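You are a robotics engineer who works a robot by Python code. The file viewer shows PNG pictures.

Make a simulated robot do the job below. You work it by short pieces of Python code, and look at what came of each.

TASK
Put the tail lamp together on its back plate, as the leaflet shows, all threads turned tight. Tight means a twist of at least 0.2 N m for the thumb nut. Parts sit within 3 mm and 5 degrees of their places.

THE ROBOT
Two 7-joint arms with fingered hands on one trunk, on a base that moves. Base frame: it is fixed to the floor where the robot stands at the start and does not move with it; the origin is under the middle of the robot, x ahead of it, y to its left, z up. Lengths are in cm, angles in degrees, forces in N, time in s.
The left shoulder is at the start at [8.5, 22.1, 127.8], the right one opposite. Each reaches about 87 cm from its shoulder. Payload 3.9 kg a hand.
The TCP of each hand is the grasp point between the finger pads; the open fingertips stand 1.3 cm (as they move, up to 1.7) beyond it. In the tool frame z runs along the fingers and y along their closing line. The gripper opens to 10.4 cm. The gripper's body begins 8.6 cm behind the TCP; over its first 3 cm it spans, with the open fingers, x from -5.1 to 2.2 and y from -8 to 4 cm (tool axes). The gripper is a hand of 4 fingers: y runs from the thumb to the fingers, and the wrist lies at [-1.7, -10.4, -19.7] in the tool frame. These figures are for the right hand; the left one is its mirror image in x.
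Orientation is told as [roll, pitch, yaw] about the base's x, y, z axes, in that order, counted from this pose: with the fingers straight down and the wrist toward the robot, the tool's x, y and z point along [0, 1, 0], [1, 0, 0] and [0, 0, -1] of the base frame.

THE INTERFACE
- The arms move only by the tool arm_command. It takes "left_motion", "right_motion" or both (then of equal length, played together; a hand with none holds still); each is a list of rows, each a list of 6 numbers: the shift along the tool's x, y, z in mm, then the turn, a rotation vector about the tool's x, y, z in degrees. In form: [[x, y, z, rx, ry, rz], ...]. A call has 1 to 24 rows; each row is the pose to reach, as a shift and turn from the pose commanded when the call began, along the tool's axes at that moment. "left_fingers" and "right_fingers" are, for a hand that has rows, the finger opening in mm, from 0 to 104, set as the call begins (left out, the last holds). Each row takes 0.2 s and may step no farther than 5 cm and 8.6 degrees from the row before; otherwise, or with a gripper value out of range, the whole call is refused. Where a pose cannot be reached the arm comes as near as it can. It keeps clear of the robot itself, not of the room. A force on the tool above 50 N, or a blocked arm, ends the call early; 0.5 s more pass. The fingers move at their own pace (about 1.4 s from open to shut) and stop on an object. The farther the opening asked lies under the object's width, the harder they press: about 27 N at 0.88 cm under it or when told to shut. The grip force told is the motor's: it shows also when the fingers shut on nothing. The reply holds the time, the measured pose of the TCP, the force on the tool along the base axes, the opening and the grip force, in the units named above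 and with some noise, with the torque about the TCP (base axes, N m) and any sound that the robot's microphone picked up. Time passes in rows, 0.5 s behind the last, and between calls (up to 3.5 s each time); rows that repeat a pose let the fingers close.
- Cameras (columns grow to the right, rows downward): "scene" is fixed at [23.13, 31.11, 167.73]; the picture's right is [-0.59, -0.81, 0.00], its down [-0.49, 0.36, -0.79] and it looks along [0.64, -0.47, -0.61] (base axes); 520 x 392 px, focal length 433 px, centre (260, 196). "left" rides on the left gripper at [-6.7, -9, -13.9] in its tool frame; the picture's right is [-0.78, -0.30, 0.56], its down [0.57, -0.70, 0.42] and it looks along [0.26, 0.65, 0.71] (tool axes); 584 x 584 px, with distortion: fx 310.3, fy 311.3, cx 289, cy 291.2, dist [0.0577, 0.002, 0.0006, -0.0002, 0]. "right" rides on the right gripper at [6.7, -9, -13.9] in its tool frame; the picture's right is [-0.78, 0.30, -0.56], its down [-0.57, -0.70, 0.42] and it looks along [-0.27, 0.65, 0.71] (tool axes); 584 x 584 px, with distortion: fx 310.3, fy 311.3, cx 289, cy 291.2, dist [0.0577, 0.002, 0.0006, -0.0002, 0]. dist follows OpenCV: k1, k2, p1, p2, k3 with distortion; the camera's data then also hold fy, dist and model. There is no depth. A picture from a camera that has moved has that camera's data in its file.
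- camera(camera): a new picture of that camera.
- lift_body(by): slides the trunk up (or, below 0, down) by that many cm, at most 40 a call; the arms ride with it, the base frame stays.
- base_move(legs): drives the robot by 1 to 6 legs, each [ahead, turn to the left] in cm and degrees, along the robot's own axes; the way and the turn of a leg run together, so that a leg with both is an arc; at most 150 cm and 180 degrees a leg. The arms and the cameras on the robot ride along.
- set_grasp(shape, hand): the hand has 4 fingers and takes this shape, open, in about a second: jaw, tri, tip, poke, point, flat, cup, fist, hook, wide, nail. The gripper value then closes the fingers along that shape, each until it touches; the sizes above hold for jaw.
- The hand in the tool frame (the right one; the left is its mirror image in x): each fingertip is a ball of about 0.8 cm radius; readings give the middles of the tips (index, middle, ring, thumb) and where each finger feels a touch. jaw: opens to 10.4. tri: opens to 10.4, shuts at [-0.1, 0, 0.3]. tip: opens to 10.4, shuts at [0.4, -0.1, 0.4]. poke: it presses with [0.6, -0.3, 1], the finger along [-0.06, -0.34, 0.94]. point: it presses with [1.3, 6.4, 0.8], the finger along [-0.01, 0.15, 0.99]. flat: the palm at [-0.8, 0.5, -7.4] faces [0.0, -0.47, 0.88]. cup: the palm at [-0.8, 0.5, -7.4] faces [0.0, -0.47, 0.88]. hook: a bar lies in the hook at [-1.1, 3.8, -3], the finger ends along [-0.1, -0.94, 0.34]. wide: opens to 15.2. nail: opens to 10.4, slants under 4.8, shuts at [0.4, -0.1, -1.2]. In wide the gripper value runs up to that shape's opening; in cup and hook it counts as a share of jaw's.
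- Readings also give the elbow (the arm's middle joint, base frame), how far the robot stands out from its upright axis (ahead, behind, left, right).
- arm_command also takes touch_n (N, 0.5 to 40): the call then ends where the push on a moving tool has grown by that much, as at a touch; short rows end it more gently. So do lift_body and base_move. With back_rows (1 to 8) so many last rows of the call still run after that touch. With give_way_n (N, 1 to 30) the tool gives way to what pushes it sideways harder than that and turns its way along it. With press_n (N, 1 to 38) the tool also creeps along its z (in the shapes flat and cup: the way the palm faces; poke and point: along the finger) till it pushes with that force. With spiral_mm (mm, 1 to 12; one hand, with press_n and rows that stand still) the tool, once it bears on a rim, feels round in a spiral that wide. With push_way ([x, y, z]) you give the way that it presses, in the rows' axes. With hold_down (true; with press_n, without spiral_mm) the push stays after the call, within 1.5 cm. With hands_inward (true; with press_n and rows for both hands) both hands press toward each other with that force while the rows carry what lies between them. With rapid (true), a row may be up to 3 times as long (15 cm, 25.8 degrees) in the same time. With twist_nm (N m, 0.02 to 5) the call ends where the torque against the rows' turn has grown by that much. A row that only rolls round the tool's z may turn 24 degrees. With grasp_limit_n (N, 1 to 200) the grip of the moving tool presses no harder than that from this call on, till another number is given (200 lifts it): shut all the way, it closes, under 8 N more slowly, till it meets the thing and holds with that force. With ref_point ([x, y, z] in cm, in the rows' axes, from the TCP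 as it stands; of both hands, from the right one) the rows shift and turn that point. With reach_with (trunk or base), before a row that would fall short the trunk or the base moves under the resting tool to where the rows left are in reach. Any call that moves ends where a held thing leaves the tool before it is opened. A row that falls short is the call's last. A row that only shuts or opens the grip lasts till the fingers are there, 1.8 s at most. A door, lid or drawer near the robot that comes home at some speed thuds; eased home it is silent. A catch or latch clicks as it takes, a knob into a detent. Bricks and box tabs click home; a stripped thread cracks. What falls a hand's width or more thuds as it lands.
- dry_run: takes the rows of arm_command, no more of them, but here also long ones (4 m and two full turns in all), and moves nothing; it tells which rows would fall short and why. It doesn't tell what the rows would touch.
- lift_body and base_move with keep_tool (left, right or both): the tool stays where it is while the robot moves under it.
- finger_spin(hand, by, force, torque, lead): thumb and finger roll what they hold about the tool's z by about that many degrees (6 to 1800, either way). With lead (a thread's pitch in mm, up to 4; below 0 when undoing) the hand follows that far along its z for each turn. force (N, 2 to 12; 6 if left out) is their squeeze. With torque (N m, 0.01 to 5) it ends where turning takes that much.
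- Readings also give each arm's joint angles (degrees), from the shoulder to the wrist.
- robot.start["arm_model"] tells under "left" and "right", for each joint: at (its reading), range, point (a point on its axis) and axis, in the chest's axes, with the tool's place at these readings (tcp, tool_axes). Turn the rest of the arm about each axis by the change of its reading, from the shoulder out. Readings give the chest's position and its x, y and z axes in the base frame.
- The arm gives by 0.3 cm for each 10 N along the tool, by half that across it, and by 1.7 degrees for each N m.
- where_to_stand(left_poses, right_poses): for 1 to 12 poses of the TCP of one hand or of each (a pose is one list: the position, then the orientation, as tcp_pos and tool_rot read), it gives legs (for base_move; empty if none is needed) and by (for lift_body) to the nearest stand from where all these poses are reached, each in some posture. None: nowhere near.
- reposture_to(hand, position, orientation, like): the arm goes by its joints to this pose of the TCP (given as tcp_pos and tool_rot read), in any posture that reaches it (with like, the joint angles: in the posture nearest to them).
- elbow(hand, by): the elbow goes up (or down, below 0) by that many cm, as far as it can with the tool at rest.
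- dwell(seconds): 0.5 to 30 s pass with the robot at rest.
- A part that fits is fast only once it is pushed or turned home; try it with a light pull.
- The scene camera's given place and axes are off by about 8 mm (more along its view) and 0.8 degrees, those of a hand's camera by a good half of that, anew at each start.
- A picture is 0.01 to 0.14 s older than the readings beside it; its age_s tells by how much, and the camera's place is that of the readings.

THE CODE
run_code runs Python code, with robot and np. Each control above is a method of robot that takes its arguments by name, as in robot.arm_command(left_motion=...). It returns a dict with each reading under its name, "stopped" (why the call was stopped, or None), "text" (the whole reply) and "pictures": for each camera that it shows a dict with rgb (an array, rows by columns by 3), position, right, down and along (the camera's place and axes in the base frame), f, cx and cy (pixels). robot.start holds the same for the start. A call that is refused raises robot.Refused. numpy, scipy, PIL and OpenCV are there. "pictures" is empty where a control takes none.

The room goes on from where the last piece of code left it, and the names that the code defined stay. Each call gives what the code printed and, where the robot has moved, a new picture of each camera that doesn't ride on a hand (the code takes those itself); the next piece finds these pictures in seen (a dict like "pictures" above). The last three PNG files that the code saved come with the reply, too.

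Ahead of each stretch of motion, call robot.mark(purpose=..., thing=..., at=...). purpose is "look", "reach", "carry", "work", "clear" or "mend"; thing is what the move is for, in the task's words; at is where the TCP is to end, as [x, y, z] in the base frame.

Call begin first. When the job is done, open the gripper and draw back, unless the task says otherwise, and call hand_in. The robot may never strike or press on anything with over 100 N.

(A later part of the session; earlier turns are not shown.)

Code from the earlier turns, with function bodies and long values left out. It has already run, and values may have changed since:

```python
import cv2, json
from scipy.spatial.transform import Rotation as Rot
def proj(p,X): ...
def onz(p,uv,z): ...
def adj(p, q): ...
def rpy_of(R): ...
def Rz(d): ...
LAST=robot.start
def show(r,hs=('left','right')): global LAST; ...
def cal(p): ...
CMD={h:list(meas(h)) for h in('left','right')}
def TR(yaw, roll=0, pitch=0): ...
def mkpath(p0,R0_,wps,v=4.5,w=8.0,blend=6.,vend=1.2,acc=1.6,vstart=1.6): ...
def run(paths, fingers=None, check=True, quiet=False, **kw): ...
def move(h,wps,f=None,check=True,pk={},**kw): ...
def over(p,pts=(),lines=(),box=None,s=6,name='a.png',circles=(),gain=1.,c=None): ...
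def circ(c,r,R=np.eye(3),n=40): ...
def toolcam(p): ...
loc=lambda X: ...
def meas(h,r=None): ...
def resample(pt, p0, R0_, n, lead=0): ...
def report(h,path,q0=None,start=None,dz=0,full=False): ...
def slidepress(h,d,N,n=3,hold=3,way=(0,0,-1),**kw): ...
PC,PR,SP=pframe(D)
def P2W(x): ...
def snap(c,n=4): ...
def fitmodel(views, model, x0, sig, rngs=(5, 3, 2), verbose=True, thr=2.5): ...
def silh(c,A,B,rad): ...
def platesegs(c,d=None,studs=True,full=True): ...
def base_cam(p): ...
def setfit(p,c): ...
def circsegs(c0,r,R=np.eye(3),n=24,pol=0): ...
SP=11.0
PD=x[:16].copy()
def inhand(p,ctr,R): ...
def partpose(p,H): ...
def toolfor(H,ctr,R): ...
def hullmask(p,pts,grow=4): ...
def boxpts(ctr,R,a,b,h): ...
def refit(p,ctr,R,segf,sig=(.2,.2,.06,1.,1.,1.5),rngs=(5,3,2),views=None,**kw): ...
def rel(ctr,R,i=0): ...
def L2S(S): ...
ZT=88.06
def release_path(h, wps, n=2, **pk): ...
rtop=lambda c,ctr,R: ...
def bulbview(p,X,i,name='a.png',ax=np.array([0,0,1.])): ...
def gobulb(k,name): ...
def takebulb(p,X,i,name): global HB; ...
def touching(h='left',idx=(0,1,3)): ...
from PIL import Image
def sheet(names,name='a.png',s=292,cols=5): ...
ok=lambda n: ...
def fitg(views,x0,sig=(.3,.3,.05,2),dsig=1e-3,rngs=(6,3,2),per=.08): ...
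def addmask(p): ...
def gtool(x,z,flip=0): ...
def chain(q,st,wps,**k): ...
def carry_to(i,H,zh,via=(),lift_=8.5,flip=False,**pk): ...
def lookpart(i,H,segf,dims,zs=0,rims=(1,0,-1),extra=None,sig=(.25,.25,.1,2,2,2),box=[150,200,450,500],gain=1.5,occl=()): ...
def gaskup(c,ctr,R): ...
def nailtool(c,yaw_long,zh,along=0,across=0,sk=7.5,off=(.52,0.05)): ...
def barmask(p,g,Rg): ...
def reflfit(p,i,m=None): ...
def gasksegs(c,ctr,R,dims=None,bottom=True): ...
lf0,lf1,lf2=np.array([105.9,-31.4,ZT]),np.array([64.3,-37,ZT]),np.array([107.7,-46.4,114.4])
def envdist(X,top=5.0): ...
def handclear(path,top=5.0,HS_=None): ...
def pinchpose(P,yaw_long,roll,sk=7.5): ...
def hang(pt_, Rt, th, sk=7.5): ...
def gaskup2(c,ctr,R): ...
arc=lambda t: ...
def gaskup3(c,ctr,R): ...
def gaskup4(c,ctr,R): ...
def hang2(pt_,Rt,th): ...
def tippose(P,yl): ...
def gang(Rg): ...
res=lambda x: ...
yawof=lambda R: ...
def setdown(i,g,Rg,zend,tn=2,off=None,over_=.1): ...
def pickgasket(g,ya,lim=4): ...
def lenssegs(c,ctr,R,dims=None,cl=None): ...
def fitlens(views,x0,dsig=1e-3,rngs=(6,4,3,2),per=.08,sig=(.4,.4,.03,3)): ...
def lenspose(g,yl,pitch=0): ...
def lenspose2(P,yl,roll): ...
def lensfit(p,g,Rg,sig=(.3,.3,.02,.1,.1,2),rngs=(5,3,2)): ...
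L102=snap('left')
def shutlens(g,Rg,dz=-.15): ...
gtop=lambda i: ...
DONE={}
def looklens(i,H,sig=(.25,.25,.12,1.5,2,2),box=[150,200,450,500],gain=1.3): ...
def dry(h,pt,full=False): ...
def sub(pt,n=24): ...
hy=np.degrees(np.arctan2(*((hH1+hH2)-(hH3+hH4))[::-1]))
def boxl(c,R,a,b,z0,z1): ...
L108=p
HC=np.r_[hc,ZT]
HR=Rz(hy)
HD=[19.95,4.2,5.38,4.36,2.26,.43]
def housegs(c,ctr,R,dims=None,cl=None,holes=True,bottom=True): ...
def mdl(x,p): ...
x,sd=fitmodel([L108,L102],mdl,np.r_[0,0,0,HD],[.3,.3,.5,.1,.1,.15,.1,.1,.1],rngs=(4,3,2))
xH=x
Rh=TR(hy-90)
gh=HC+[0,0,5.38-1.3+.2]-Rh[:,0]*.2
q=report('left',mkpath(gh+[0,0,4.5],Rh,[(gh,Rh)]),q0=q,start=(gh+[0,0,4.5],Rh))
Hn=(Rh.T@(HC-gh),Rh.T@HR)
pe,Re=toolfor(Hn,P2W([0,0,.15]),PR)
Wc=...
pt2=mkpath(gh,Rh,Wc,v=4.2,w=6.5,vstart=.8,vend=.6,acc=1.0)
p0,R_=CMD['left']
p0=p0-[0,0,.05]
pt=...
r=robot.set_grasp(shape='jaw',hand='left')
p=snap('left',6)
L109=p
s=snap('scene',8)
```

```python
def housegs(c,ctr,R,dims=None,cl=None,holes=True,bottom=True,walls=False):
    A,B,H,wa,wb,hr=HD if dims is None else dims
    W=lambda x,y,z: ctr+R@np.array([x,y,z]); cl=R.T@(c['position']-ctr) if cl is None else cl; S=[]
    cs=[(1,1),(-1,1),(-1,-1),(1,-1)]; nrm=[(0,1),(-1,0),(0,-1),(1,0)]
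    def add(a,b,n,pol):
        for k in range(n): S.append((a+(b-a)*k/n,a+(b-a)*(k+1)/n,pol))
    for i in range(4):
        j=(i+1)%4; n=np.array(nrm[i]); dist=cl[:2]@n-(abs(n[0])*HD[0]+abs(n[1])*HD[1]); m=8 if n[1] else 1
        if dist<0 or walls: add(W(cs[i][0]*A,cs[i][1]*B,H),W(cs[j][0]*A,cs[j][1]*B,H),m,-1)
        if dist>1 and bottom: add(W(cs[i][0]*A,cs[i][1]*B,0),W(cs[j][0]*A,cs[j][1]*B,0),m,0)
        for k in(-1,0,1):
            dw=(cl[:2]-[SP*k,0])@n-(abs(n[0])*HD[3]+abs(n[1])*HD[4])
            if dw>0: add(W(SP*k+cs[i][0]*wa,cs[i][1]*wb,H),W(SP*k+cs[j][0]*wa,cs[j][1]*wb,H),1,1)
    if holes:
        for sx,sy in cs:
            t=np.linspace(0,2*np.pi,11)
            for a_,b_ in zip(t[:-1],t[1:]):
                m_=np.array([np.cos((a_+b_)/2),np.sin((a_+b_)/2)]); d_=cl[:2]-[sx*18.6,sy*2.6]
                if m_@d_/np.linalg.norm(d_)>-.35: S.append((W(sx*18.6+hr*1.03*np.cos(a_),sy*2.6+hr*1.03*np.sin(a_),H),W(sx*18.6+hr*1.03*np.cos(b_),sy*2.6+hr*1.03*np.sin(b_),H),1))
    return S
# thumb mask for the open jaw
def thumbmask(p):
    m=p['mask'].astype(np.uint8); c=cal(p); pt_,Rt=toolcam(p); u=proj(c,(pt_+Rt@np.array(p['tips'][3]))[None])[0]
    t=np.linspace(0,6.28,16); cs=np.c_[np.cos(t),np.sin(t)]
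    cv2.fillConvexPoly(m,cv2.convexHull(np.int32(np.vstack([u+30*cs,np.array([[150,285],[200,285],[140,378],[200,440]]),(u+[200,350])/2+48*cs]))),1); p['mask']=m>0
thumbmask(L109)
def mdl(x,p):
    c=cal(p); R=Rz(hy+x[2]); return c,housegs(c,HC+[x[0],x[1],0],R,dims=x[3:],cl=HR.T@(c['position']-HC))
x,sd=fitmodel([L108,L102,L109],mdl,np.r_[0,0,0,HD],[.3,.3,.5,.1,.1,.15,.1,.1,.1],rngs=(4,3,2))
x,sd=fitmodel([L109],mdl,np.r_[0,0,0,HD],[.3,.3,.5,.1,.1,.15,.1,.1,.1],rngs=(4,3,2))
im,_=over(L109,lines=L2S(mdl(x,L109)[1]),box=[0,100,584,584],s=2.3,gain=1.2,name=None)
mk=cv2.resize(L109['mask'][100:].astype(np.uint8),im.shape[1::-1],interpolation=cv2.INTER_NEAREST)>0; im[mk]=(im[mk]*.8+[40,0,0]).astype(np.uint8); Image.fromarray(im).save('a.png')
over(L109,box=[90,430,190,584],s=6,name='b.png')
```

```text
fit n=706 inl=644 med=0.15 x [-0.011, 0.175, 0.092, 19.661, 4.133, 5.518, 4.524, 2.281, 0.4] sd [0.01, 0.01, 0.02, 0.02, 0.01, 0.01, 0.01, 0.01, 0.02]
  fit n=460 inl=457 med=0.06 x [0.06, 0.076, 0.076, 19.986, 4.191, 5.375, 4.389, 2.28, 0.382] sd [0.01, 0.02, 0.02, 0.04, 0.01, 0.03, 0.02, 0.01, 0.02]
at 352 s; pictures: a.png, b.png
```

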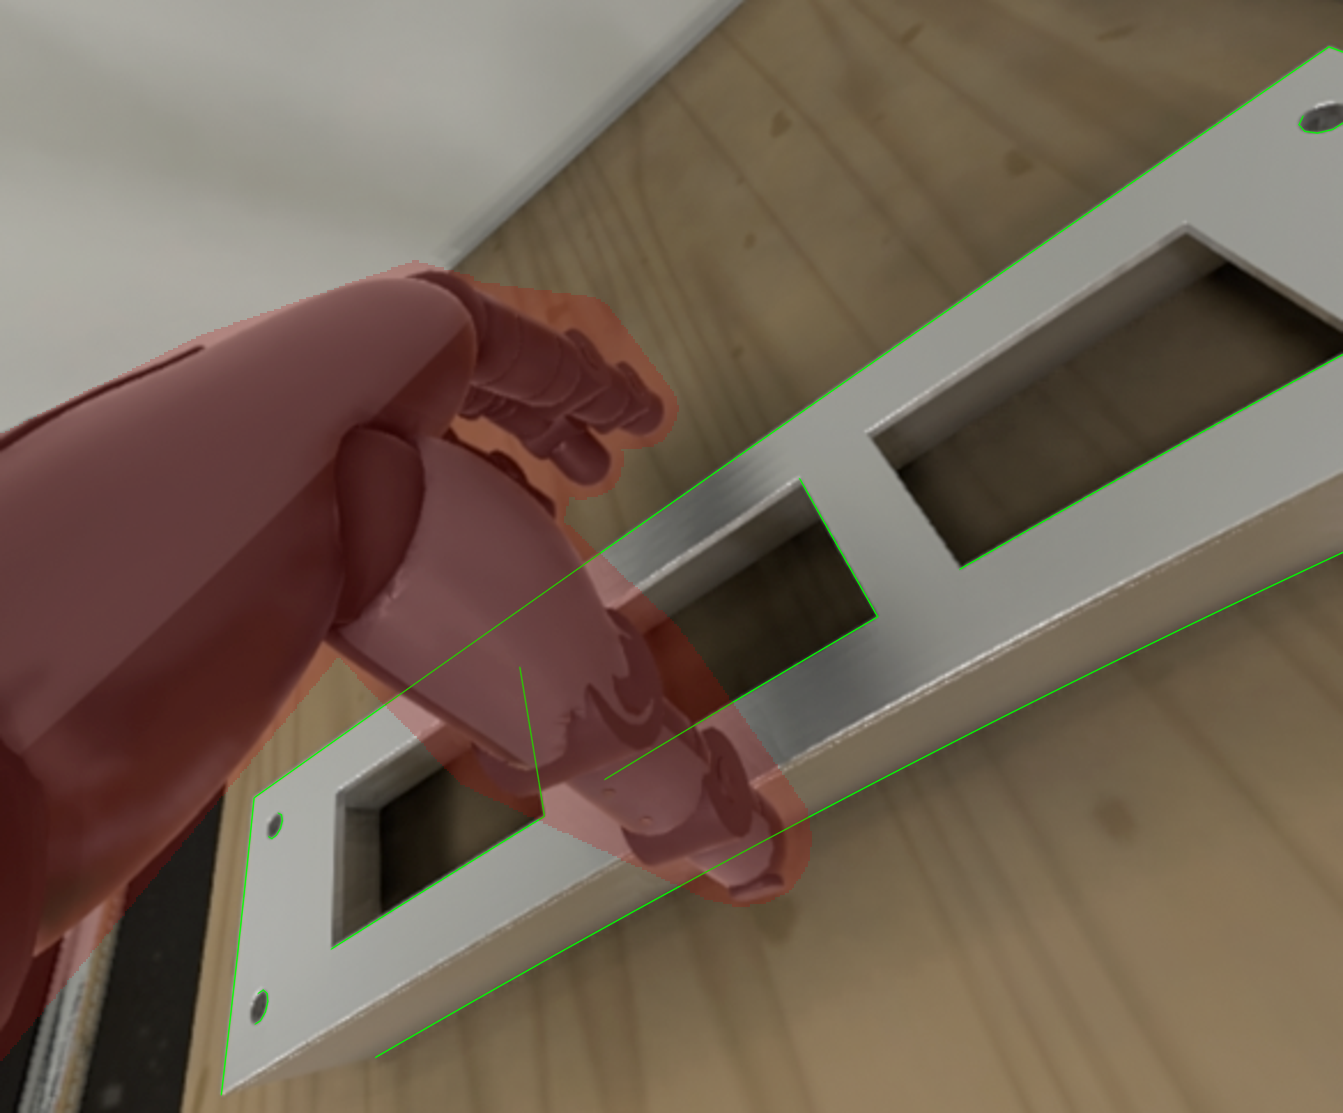

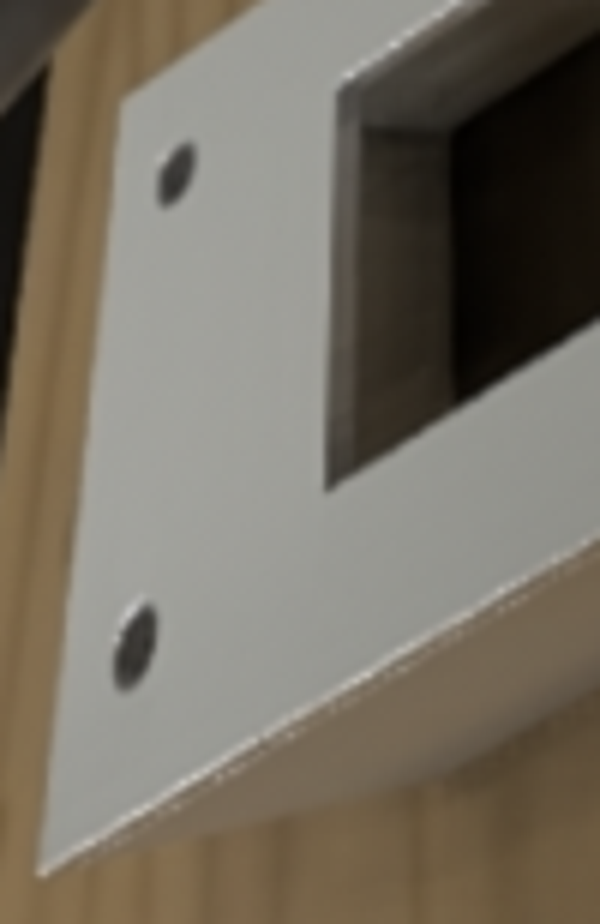

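```python
HD=[20.0,4.2,5.375,4.39,2.28,.39]
HC=HC+[x[0],x[1],0]; hy=hy+x[2]; HR=Rz(hy); Rh=TR(hy-90); gh=HC+[0,0,5.38-1.1]-Rh[:,0]*.25+Rh[:,1]*.0; print(gh)
r=move('left',[(gh+[0,0,2.5],Rh),(gh,Rh)],f=104,touch_n=4,pk=dict(v=.8,blend=.5,vend=.4,vstart=.8,acc=.2))
a,Ra=meas('left'); print([(HR.T@(a+Ra@np.array(t)-HC)).round(2) for t in LAST['left_fingertips']])
if not r['stopped']:
    robot.mark(purpose='reach',thing='housing',at=[float(x) for x in gh])
    r=run({'left':[tuple(CMD['left'])]*3},{'left':0},grasp_limit_n=18,check=False)
    p=snap('left',6); thumbmask(p)
    def housefit(p,g,Rg,sig=(.3,.3,.2,1.5,1.,1.),rngs=(6,3,2),**kw):
        cl=Rg.T@(cal(p)['position']-g); sf=lambda c,ctr,R: housegs(c,ctr,R,cl=cl,**kw)
        g,Rg=refit(p,np.array(g),Rg,sf,sig=sig,rngs=rngs); return g,Rg,L2S(sf(cal(p),g,Rg))
    g,Rg,ls=housefit(p,HC,HR); a,Ra=meas('left'); print(g,Rot.from_matrix(Rg).as_euler('xyz',degrees=True),LAST['left_fingertips'],[(Rg.T@(a+Ra@np.array(t)-g)).round(2) for t in LAST['left_touch'] if t is not None])
    over(p,lines=ls,box=[0,100,584,584],s=2,gain=1.2)
```

```text
[133.19 -25.33  92.34]
rows 6
t 354.1 stopped: None base [88.52, 25.73, -93.2] chest [88.43, 25.83, 139.67]
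  left [133.19, -25.25, 92.53] [0.1, 0.0, 6.6] F [-0.3, 0.4, -0.2] T [-0.01, -0.03, 0.01] gap 10.04 gf 0.1 q [44.1, 70.5, -85.2, 92.8, 49.8, -79.0, 148.7] elb [133.92, 1.02, 133.24]
  + left joints allow a turn about the tool's z of [200.0, -50.0]
  err [0.07 0.   0.02] [0.08 0.13 0.07]
[array([-1.48, -6.03,  4.19]), array([ 0.85, -6.  ,  3.95]), array([ 3.3 , -6.03,  4.27]), array([-0.3 ,  5.97,  4.23])]
t 355.6 stopped: None base [88.52, 25.73, -93.2] chest [88.43, 25.82, 139.67]
  left [133.19, -25.27, 92.49] [0.1, -0.1, 6.6] F [-1.2, -0.6, 0.6] T [0.0, -0.09, 0.0] gap 7.79 gf 17.5 q [44.1, 70.4, -85.2, 92.7, 49.7, -79.0, 148.7] elb [133.69, 0.85, 133.21]
  + left_mean force [0.19, -0.21, 0.11]
  + left_touch [[-1.14, 4.06, 0.4], [1.06, 4.05, 0.38], [3.4, 4.07, 0.05], [0.03, -4.28, 0.06]]
  + right_mean force [-0.18, 0.25, 0.16]
  + left joints allow a turn about the tool's z of [200.0, -50.0]
  err [ 0.03 -0.02 -0.03] [0.04 0.   0.02]
  fit n=445 inl=444 med=0.05 x [0.027, 0.008, -0.162, 0.046, -0.073, 0.296] sd [0.0, 0.01, 0.01, 0.03, 0.05, 0.02]
[133.19 -25.07  87.9 ] [-0.08 -0.04 96.69] [[-1.08, 4.62, 0.41], [1.15, 4.64, 0.41], [3.4, 4.64, -0.03], [0.01, -4.82, 0.24]] [array([-1.44, -4.1 ,  4.02]), array([ 0.76, -4.1 ,  4.04]), array([ 3.1 , -4.13,  4.37]), array([-0.23,  4.24,  4.37])]
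at 356 s; pictures: scene, a.png
```

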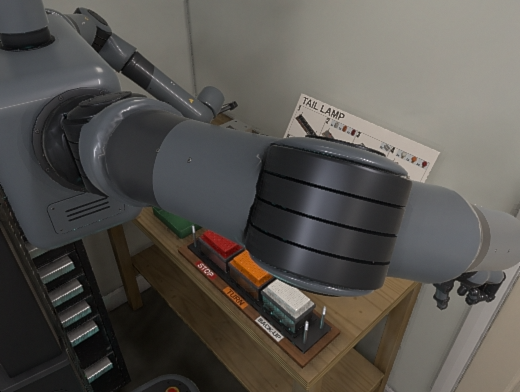

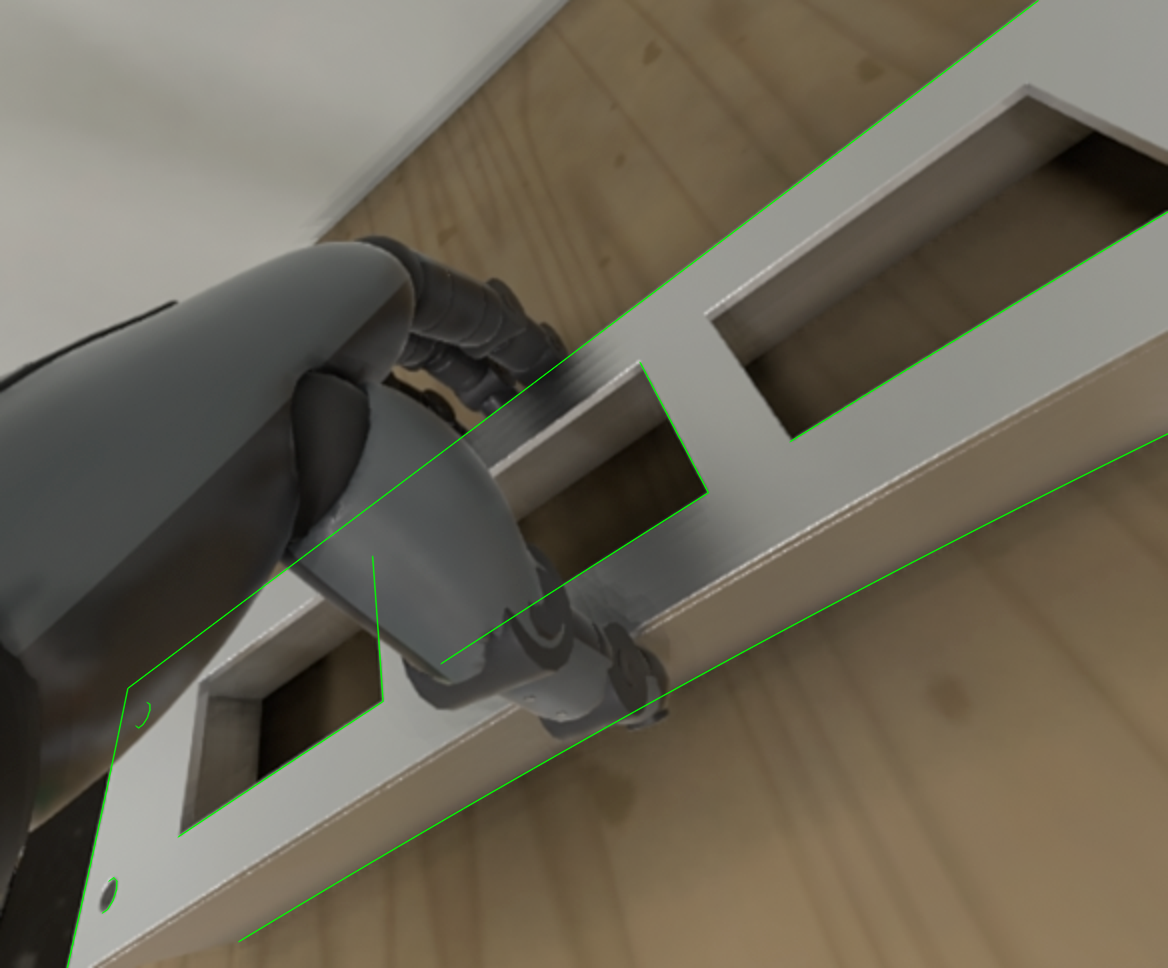

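```python
Hh=inhand(p,g,Rg); print(Hh[0]); a,Ra=CMD['left']
pe,Re=toolfor(Hh,P2W([0,0,.15]),PR); print(pe,rpy_of(Re))
Wc=[(a+[0,0,4],Ra),((128,-21.5,99),TR(-22)),((118,-19.5,101),TR(-60)),((105,-18.5,102),TR(-80)),((88,-15,102.6),Re),(pe+[0,0,7.6],Re)]
pt=mkpath(a,Ra,Wc,v=4.3,w=6.8,vstart=.7,vend=.8,acc=1.0); print(len(pt)); report('left',pt)
m={}
for p_,R_ in resample(pt,a,Ra,100)[12:]:
    c_,Rr_=p_+R_@Hh[0],R_@Hh[1]
    for x_ in np.linspace(-20,20,21):
        for y_ in(-4.2,0,4.2):
            for z_ in(0,5.4):
                for k,v in envdist(c_+Rr_@[x_,y_,z_],6.4).items(): m[k]=min(m.get(k,99),v)
print({k:round(float(v),1) for k,v in m.items()})
if len(pt)<=24 and m['leaf']>4 and m['stud']>.7 and m['refl']>.9:
    robot.mark(purpose='carry',thing='housing',at=[float(x) for x in pe+[0,0,7.6]])
    r=run({'left':pt})
    p=snap('left',6); thumbmask(p); L110=p; g,Rg=partpose(p,Hh); g,Rg,ls=housefit(p,g,Rg,sig=(.3,.3,.3,2,3,1.5),rngs=(10,6,3,2)); rel(g,Rg); print(inhand(p,g,Rg)[0])
    over(p,lines=ls+L2S(platesegs(cal(p))),box=[0,100,584,584],s=2.2,gain=1.2)
```

```text
[ 0.28 -0.04  4.43]
[76.97 -7.56 94.68] [  0.03   0.11 -83.78]
25
left rows 25 link-axis dist {'chest': 39.0, 'studs': 25.2, 'bench': 19.2, 'leaf': 23.7} min elbow z 122.5 ikerr 0.0 margins [108  39  51   7 113   7  23] end q [  52   16  -95  118   15 -107  120] elb [111.  -7. 123.]
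{'table': 4.3, 'refl': 1.3, 'board': 7.8, 'stud': 1.0, 'leaf': 0.9, 'wall': 5.7}
at 356 s; pictures: none, as the robot has not moved
```

```python
print('corner',onz(cal(L109),np.array([392,35.]),ZT),onz(cal(L109),np.array([195,215.]),ZT),lf0,lf1,lf2)
def sweep(pt,a,Ra,H,skip=12):
    m={}
    for p_,R_ in resample(pt,a,Ra,100)[skip:]:
        c_,Rr_=p_+R_@H[0],R_@H[1]
        for x_ in np.linspace(-20,20,21):
            for y_ in(-4.2,0,4.2):
                for z_ in(0,5.4):
                    X=c_+Rr_@[x_,y_,z_]
                    for k,v in envdist(X,6.4).items(): m[k]=min(m.get(k,99),v)
                    m['-xmax']=min(m.get('-xmax',0),-X[0])
    print({k:round(float(v),1) for k,v in m.items()}); return m
Wc=[(a+[0,0,4],Ra),((130.5,-21,99),TR(-25)),((124,-18,101),TR(-62)),((112,-17.5,102),TR(-83)),((89,-14.5,102.8),Re),(pe+[0,0,7.8],Re)]
pt=mkpath(a,Ra,Wc,v=4.7,w=7.6,vstart=.7,vend=.9,acc=1.1); print(len(pt)); report('left',pt); m=sweep(pt,a,Ra,Hh); dry('left',pt)
```

```text
corner [171.99 -46.03  88.06] [168.73 -10.13  88.06] [105.9  -31.4   88.06] [ 64.3  -37.    88.06] [107.7 -46.4 114.4]
25
left rows 25 link-axis dist {'chest': 37.4, 'studs': 25.0, 'bench': 19.2, 'leaf': 23.7} min elbow z 121.6 ikerr 0.0 margins [104  39  52   5 113   6  23] end q [  50   16  -94  117   13 -108  118] elb [111.  -6. 122.]
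{'table': 4.3, 'refl': 1.6, 'board': 7.9, 'stud': 1.2, 'leaf': 4.5, 'wall': 5.7, '-xmax': -144.3}
Traceback (most recent call last):
  File "code241", line 14, in <module>
    pt=mkpath(a,Ra,Wc,v=4.7,w=7.6,vstart=.7,vend=.9,acc=1.1); print(len(pt)); report('left',pt); m=sweep(pt,a,Ra,Hh); dry('left',pt)
                                                                                                                      ~~~^^^^^^^^^^^
  File "code211", line 2, in dry
    t=robot.dry_run(**{h+'_motion':[row_of(h,p,R) for p,R in pt]})['text']; print(t if full else t.split('\n')[0][:330]); return 'fall short' not in t
      ~~~~~~~~~~~~~^^^^^^^^^^^^^^^^^^^^^^^^^^^^^^^^^^^^^^^^^^^^^^^
Refused: the rows must be a list of 1 to 24 entries
at 356 s; pictures: none, as the robot has not moved
```

```python
pt=mkpath(a,Ra,Wc,v=4.8,w=8.2,vstart=.8,vend=1.0,acc=1.2); print(len(pt)); assert len(pt)<=24 and dry('left',pt)
robot.mark(purpose='carry',thing='housing',at=[float(x) for x in pe+[0,0,7.8]])
r=run({'left':pt})
p=snap('left',6); thumbmask(p); L110=p; g,Rg=partpose(p,Hh); g,Rg,ls=housefit(p,g,Rg,sig=(.3,.3,.3,2,3,1.5),rngs=(10,6,3,2)); rel(g,Rg); print(inhand(p,g,Rg)[0])
over(p,lines=ls+L2S(platesegs(cal(p))),box=[0,100,584,584],s=2.2,gain=1.2)
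```

```text
24
every row is in reach
t 360.9 stopped: None base [88.52, 25.73, -93.2] chest [88.31, 25.93, 139.72]
  left [76.78, -7.63, 102.47] [0.2, 0.1, -83.7] F [-0.5, 0.5, -1.7] T [-0.02, 0.03, -0.02] gap 7.79 gf 17.5 q [49.8, 16.3, -94.0, 117.1, 13.1, -108.5, 118.0] elb [110.75, -5.91, 121.53]
  + left_touch [[-1.07, 4.12, 0.32], [1.1, 4.1, 0.42], [3.48, 4.11, -0.06], [0.04, -4.28, 0.02]]
  + left joints allow a turn about the tool's z of [150.0, -10.0]
  err [-0.17 -0.02  0.13] [ 0.08 -0.14  0.2 ]
  fit n=443 inl=443 med=0.07 x [0.01, 0.025, -0.052, 0.318, -0.18, -0.242] sd [0.01, 0.0, 0.01, 0.05, 0.03, 0.02]
  part in plate frame [-0.15  0.03  8.03] rot [ 0.4 -0.4 -0. ]
[ 0.29 -0.06  4.48]
at 361 s; pictures: scene, a.png
```

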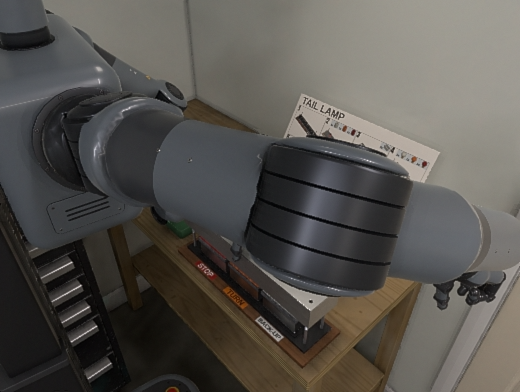

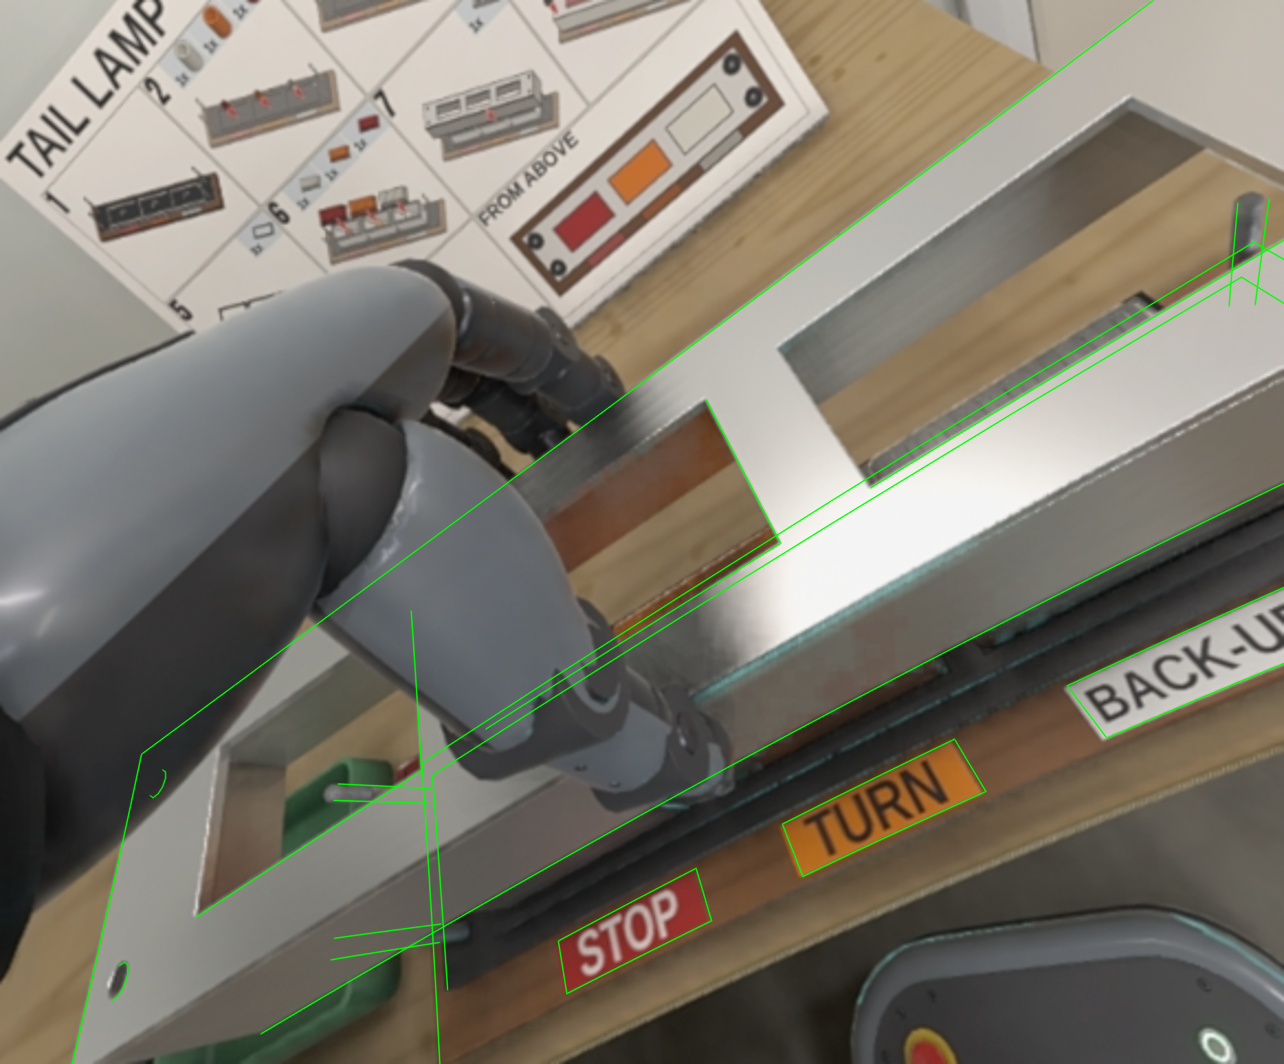

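```python
over(p,box=[540,170,584,240],s=12,name='a.png',lines=[circ(P2W([-18.6,-2.6,6.78]),.3)])
over(p,box=[135,440,205,480],s=12,name='b.png',lines=[circ(P2W([18.6,-2.6,6.78]),.3)])
```

```text
at 361 s; pictures: a.png, b.png
```

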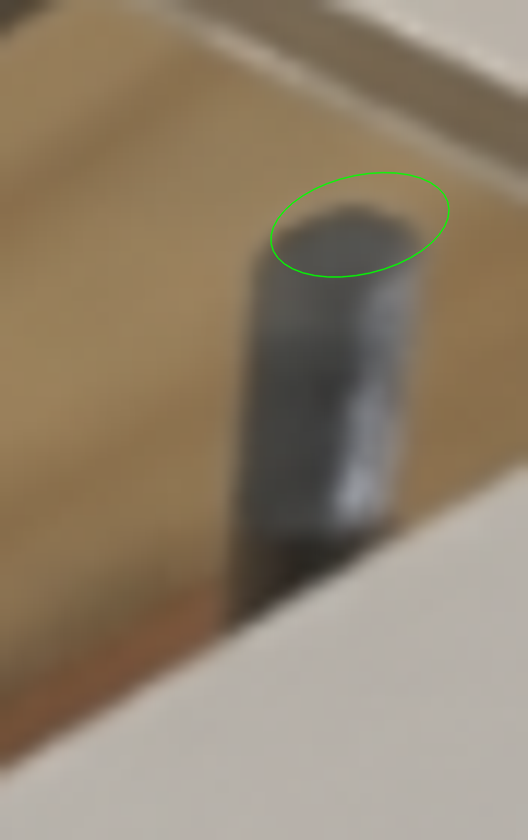

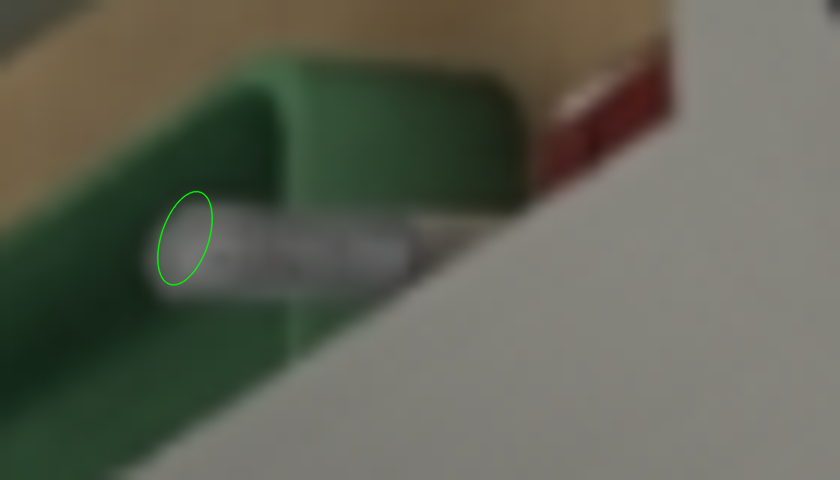

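```python
print(PD)
def lookhouse(p,H,studs=True,sig=(.3,.3,.3,2,3,1.5),**kw):
    g,Rg=partpose(p,H); g,Rg,ls=housefit(p,g,Rg,sig=sig,rngs=(6,3,2),**kw); Hn=inhand(p,g,Rg)
    c=base_cam(p); m0=p['mask'].copy(); hull=hullmask(p,boxpts(g,Rg,20,4.2,5.38),3)
    S=platesegs(c,studs=False,full=False); lu,v0,v1,lz,su,sv,sr,sh,sp,pu,pv,bu,bn,bf,bz,lo=PD
    if studs:
        for k in(-1,1):
            w=hullmask(p,[g+Rg@[SP*k+a_*4.39,b_*2.28,5.38] for a_ in(1,-1) for b_ in(1,-1)],0); hull&=~(cv2.erode(w.astype(np.uint8),np.ones((5,5),np.uint8))>0)
            S+=silh(c,P2W([k*su,-sv,4.9]),P2W([k*su,-sv,sh-.2]),sr)
    p['mask']=m0|hull
    x,sd=fitmodel([p],lambda x,p:(adj(c,x),S),np.zeros(6),[.1]*3+[.08]*3,rngs=(5,3,2)); setfit(p,adj(c,x)); p['mask']=m0
    g,Rg=partpose(p,Hn); rel(g,Rg); print('  in hand',Hn[0],'ends',[(loc(g+Rg@[s*18.6,0,5.1])-[s*18.6,0,0]).round(2) for s in(1,-1)])
    return g,Rg,Hn,L2S(housegs(cal(p),g,Rg))+L2S(S)
g,Rg,Hn,ls=lookhouse(p,Hh)
over(p,lines=ls,box=[0,100,584,584],s=2.2,gain=1.2)
over(p,box=[540,170,584,240],s=12,name='b.png',lines=[circ(P2W([-18.6,-2.6,6.78]),.3)])
```

```text
[ 3.51  4.39  6.01 -0.75 18.59  2.6   0.29  6.78 11.   19.95  4.18 21.45  6.15 -5.48 -0.79  0.  ]
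  fit n=443 inl=443 med=0.07 x [0.01, 0.025, -0.052, 0.317, -0.18, -0.242] sd [0.01, 0.0, 0.01, 0.05, 0.03, 0.02]
  fit n=183 inl=183 med=0.05 x [0.062, -0.103, -0.017, -0.002, 0.003, -0.033] sd [0.04, 0.04, 0.03, 0.06, 0.07, 0.05]
  part in plate frame [-0.26 -0.02  8.05] rot [ 0.3 -0.3 -0. ]
  in hand [ 0.29 -0.06  4.48] ends [array([-0.29, -0.05, 13.26]), array([-0.29, -0.04, 13.04])]
at 361 s; pictures: a.png, b.png
```

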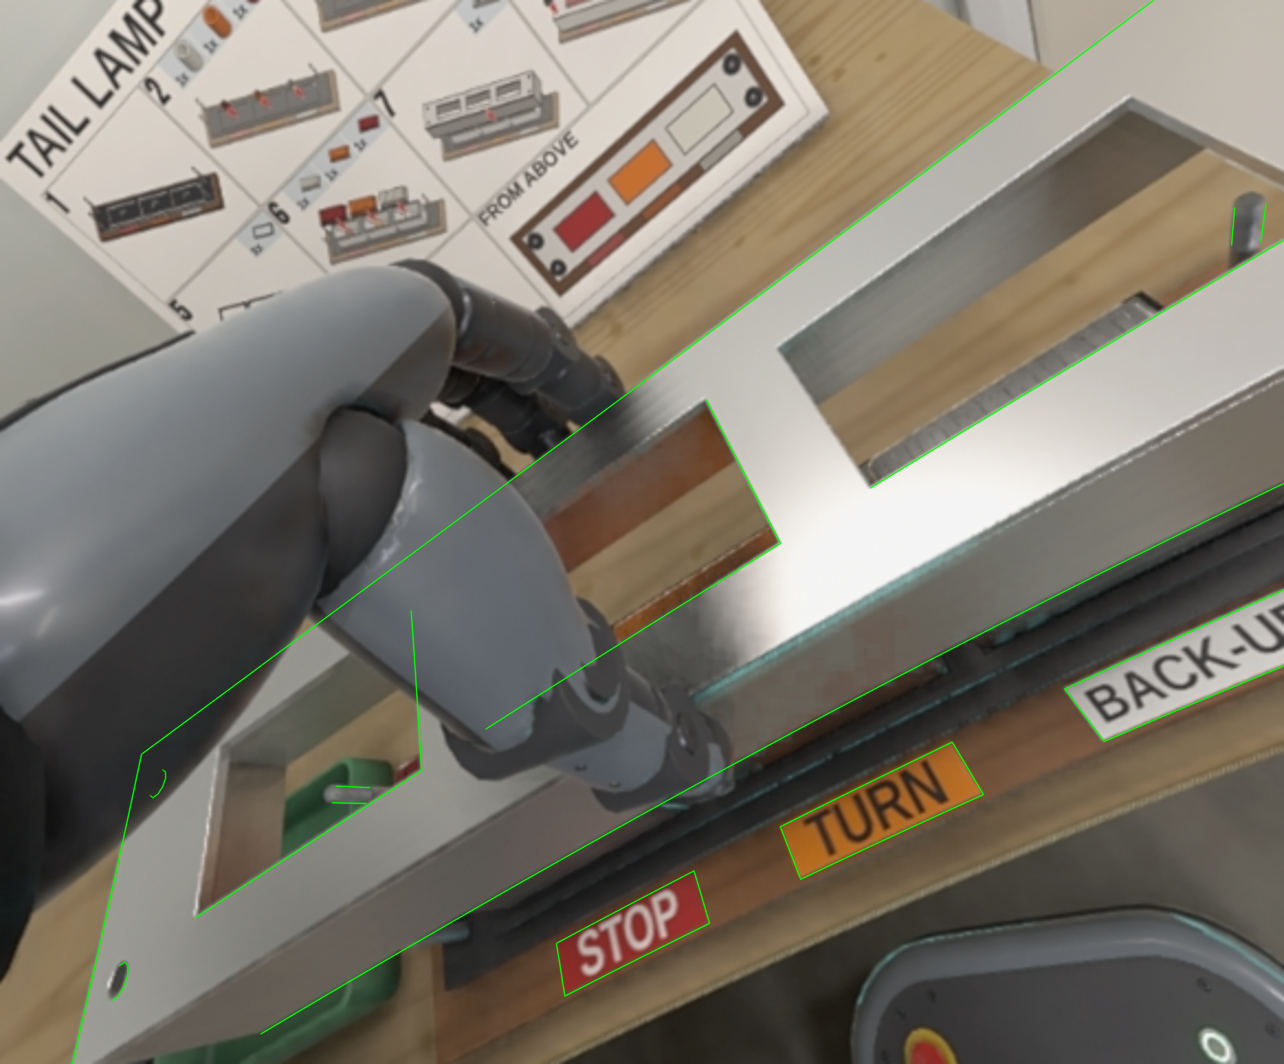

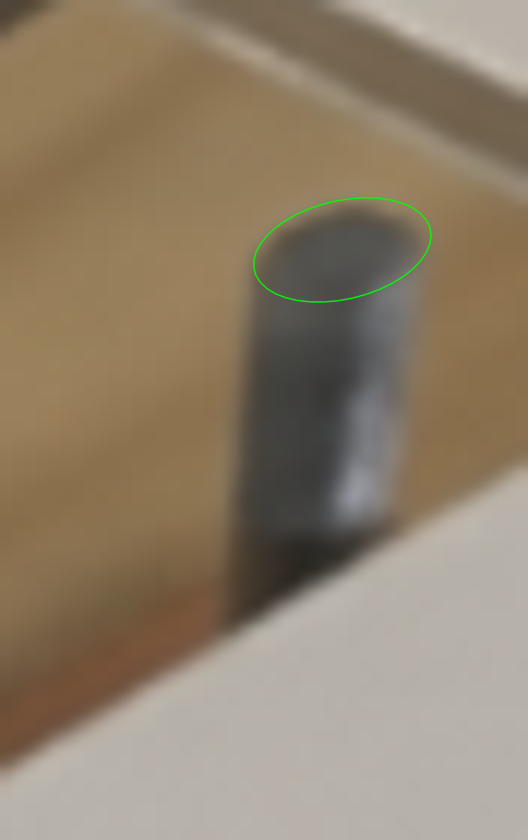

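```python
Hh=Hn
def housemove(g,Rg,z,tn=3,z1=None,full=1.,v=.9):
    p0,R_=CMD['left']; dR=Rot.from_rotvec(Rot.from_matrix(PR@Rg.T).as_rotvec()*[full,full,1]).as_matrix()
    piv=g+Rg@[0,0,5.1]; tgt=P2W([0,0,z+5.1]); p1=tgt+dR@(p0-piv); R1=dR@R_
    W=[(p1,R1)] if z1 is None else [(p1+[0,0,z1-z],R1),(p1,R1)]
    return move('left',W,touch_n=tn,pk=dict(v=v,blend=.3,vend=v/2,vstart=v*.8,acc=.2))
robot.mark(purpose='carry',thing='housing',at=[float(x) for x in pe])
r=housemove(g,Rg,2.35,z1=7.2)
p=snap('left',6); thumbmask(p); L111=p; g,Rg,Hn,ls=lookhouse(p,Hh,studs=False,sig=(.1,.1,.1,1,1,1))
over(p,lines=ls,box=[0,100,584,584],s=2.2,gain=1.2)
```

```text
rows 8
t 363.5 stopped: None base [88.52, 25.73, -93.2] chest [88.44, 25.72, 139.69]
  left [77.19, -7.57, 96.71] [-0.2, -0.3, -83.6] F [-0.4, -0.2, -2.3] T [0.03, -0.01, -0.01] gap 7.79 gf 17.9 q [48.2, 16.4, -100.1, 110.7, 9.6, -101.2, 121.7] elb [111.46, -5.28, 120.28]
  + left_touch [[-1.09, 4.1, 0.42], [1.12, 4.11, 0.39], [3.38, 4.07, 0.01], [0.05, -4.3, 0.03]]
  + left joints allow a turn about the tool's z of [210.0, -50.0]
  err [ 0.06 -0.16 -0.07] [-0.07 -0.08  0.03]
  fit n=443 inl=438 med=0.09 x [0.0, 0.01, 0.007, 0.077, 0.009, -0.003] sd [0.01, 0.0, 0.01, 0.06, 0.03, 0.02]
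  fit n=205 inl=205 med=0.05 x [0.009, 0.083, -0.188, -0.067, -0.014, -0.029] sd [0.03, 0.03, 0.03, 0.07, 0.07, 0.04]
  part in plate frame [0.25 0.08 2.28] rot [-0.  -0.  -0.1]
  in hand [ 0.29 -0.07  4.47] ends [array([0.25, 0.05, 7.39]), array([0.25, 0.1 , 7.38])]
at 364 s; pictures: scene, a.png
```

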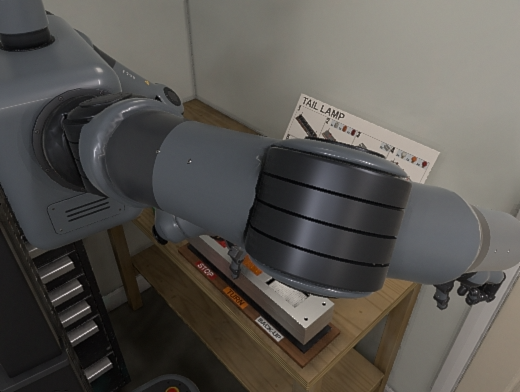

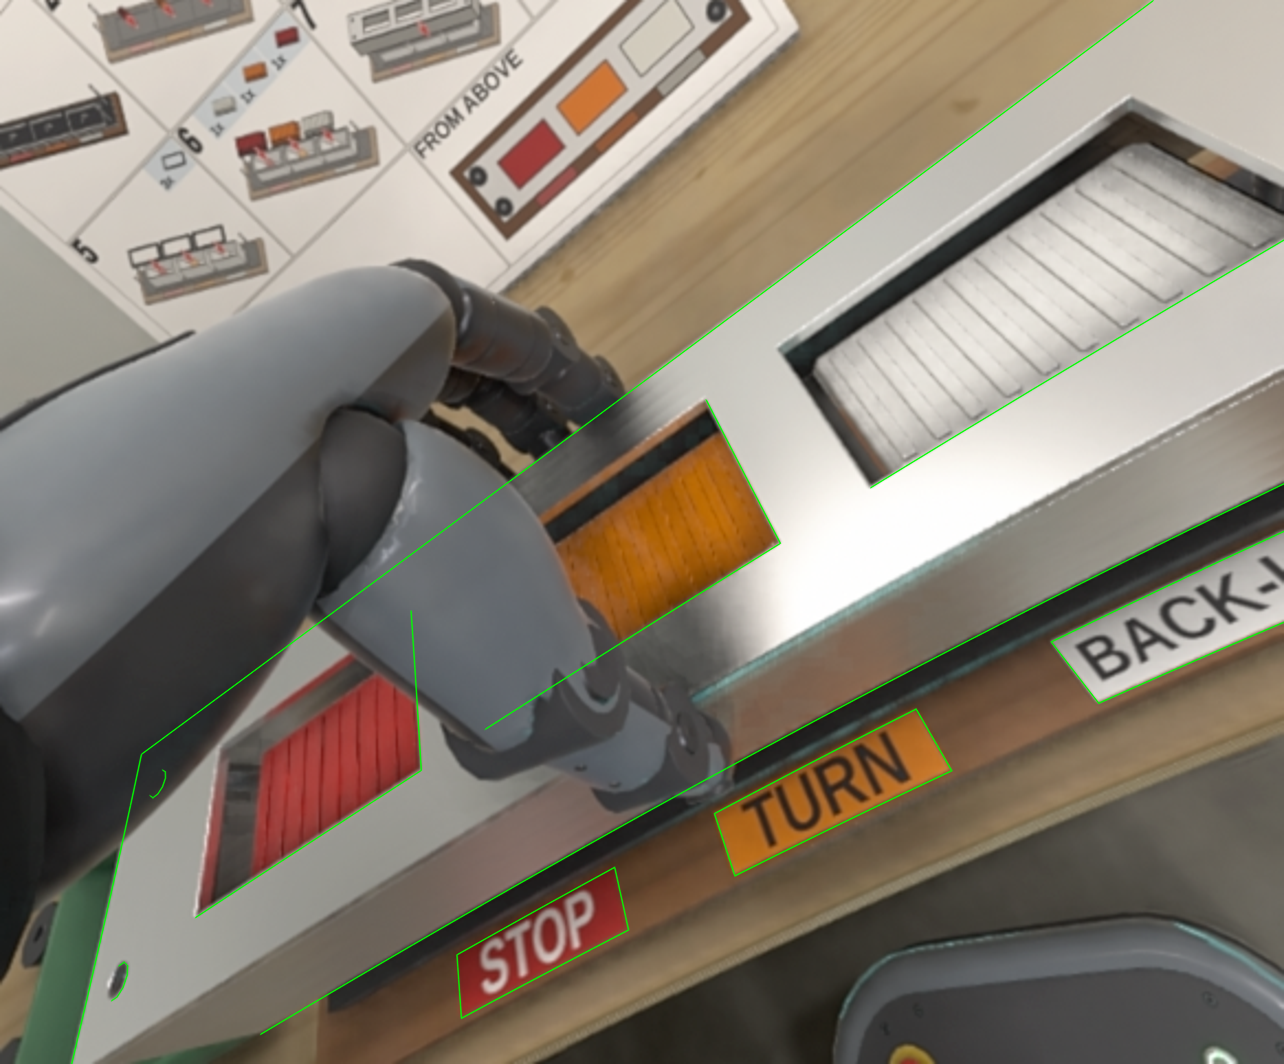

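```python
Hh=Hn
r=housemove(g,Rg,-.05,z1=2.15,v=.4,tn=3)
p=snap('left',6); thumbmask(p); L112=p; g,Rg,Hn,ls=lookhouse(p,Hh,studs=False,sig=(.1,.1,.1,1,1,1))
over(p,lines=ls,box=[0,100,584,584],s=2.2,gain=1.2)
```

```text
rows 8
t 365.8 stopped: stopped in row 8 (left hand): the force on the tool changed by as much as was asked; the commanded pose now lies on the row's line, as far along as the tool got base [88.52, 25.73, -93.2] chest [88.45, 25.71, 139.68]
  left [77.02, -7.69, 94.68] [-0.3, -0.3, -83.7] F [1.2, 0.2, -1.5] T [0.0, 0.03, -0.04] gap 7.79 gf 18.1 q [47.1, 15.3, -101.4, 106.9, 8.4, -98.5, 122.1] elb [110.97, -4.67, 120.16]
  + left_touch [[-1.03, 4.16, 0.34], [1.15, 4.11, 0.48], [3.42, 4.1, 0.02], [0.06, -4.29, 0.06]]
  + left joints allow a turn about the tool's z of [210.0, -30.0]
  + stopped in row 8 (left hand) the force on the tool changed by as much as was asked; the commanded pose now lies on the row's line, as far along as the tool got
  fit n=443 inl=441 med=0.04 x [-0.031, 0.008, -0.004, -0.199, -0.181, 0.43] sd [0.01, 0.0, 0.01, 0.05, 0.03, 0.02]
  fit n=132 inl=132 med=0.04 x [-0.029, -0.122, -0.167, -0.029, -0.039, -0.023] sd [0.03, 0.03, 0.03, 0.07, 0.07, 0.05]
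  part in plate frame [-0.1   0.02  0.23] rot [-0.3 -0.1  0.2]
  in hand [ 0.26 -0.08  4.47] ends [array([-0.11,  0.12,  5.35]), array([-0.11, -0.03,  5.31])]
at 366 s; pictures: scene, a.png
```

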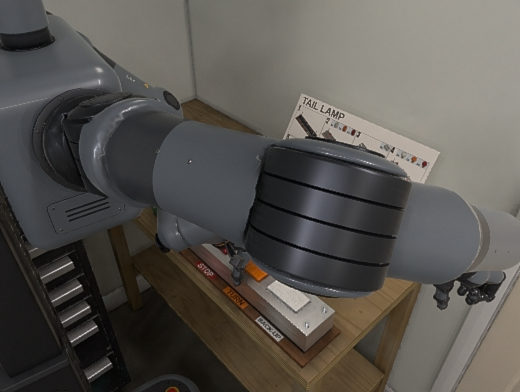

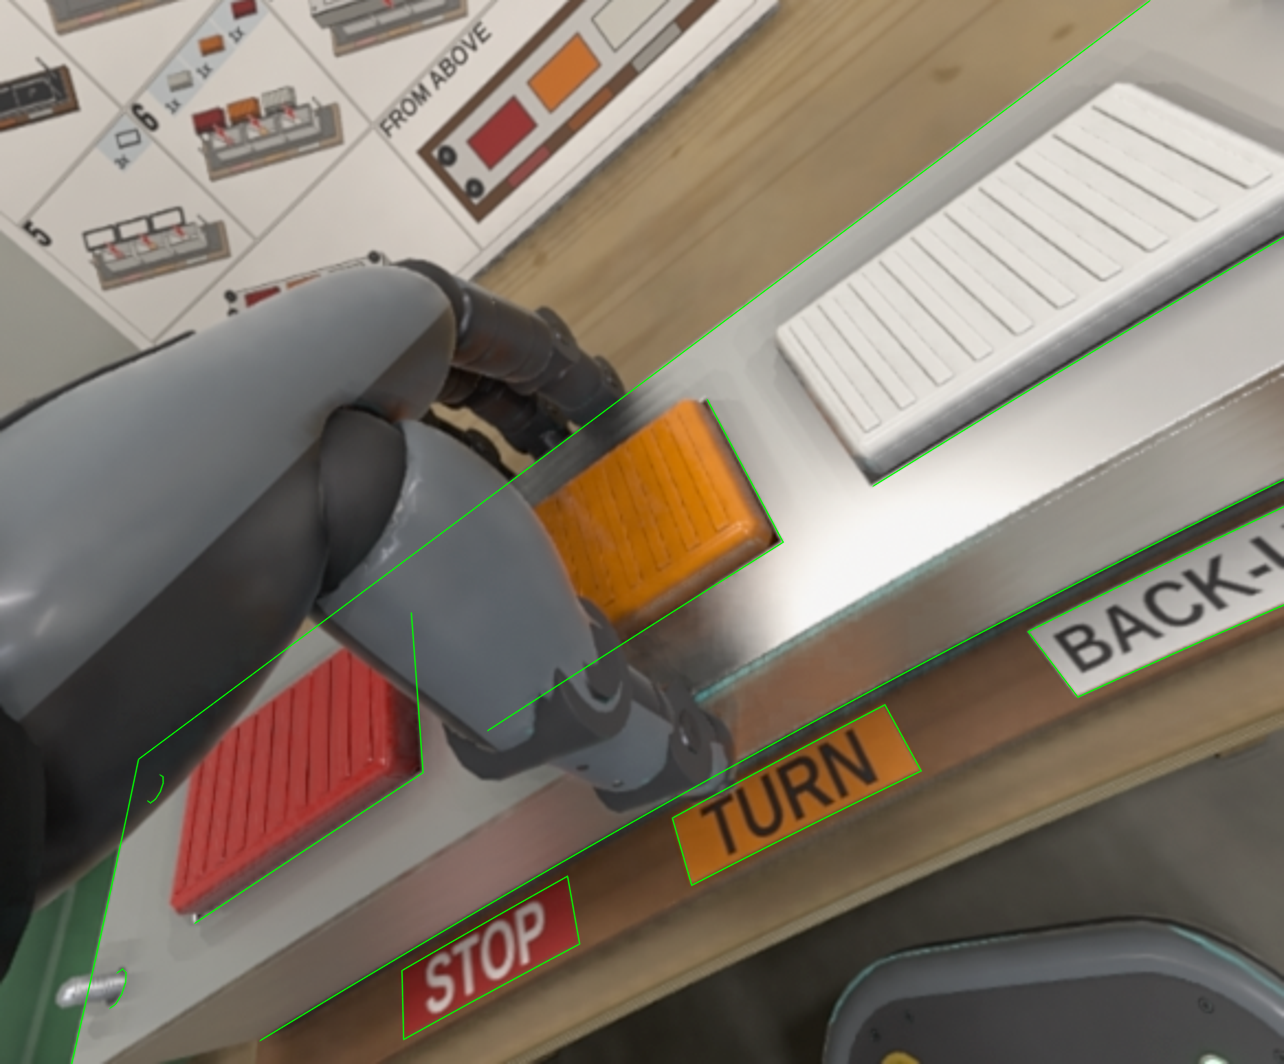

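```python
Hh=Hn
robot.mark(purpose='work',thing='housing',at=[77.1,-7.65,94.45])
r=slidepress('left',PR@np.array([.08,0,0]),8,n=2,hold=3)
p=snap('left',6); thumbmask(p); L113=p; g,Rg,Hn,ls=lookhouse(p,Hh,studs=False,sig=(.1,.1,.1,1,1,1))
over(p,lines=ls,box=[0,100,584,584],s=2.2,gain=1.2)
s=snap('scene',8); over(s,box=[245,270,345,370],s=9,name='b.png',gain=1.3)
```

```text
t 367.0 stopped: None base [88.52, 25.73, -93.2] chest [88.38, 25.85, 139.67]
  left [77.0, -7.69, 94.65] [-0.3, -0.5, -83.8] F [1.1, -0.8, 3.7] T [-0.02, -0.02, -0.04] gap 7.83 gf 18.1 q [46.9, 15.2, -101.3, 106.7, 8.2, -98.5, 122.2] elb [111.09, -4.73, 119.95]
  + left_mean force [1.76, 0.72, 5.9]
  + left_touch [[-1.1, 4.15, 0.47], [1.11, 4.06, 0.33], [3.37, 4.15, -0.04], [-0.05, -4.25, 0.01]]
  + right_mean force [-0.27, -0.03, -0.14]
  + left joints allow a turn about the tool's z of [210.0, -30.0]
  moved [-0.01 -0.   -0.03] now [76.98 -7.57 94.59]
  fit n=439 inl=437 med=0.05 x [0.013, 0.011, 0.033, 0.126, 0.012, -0.142] sd [0.01, 0.0, 0.01, 0.05, 0.03, 0.02]
  fit n=131 inl=131 med=0.04 x [-0.022, -0.13, -0.162, -0.027, -0.038, -0.024] sd [0.03, 0.03, 0.03, 0.07, 0.07, 0.05]
  part in plate frame [-0.11  0.01  0.23] rot [-0.3 -0.   0.2]
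  in hand [ 0.28 -0.09  4.44] ends [array([-0.11,  0.11,  5.33]), array([-0.11, -0.04,  5.33])]
at 367 s; pictures: scene, a.png, b.png
```

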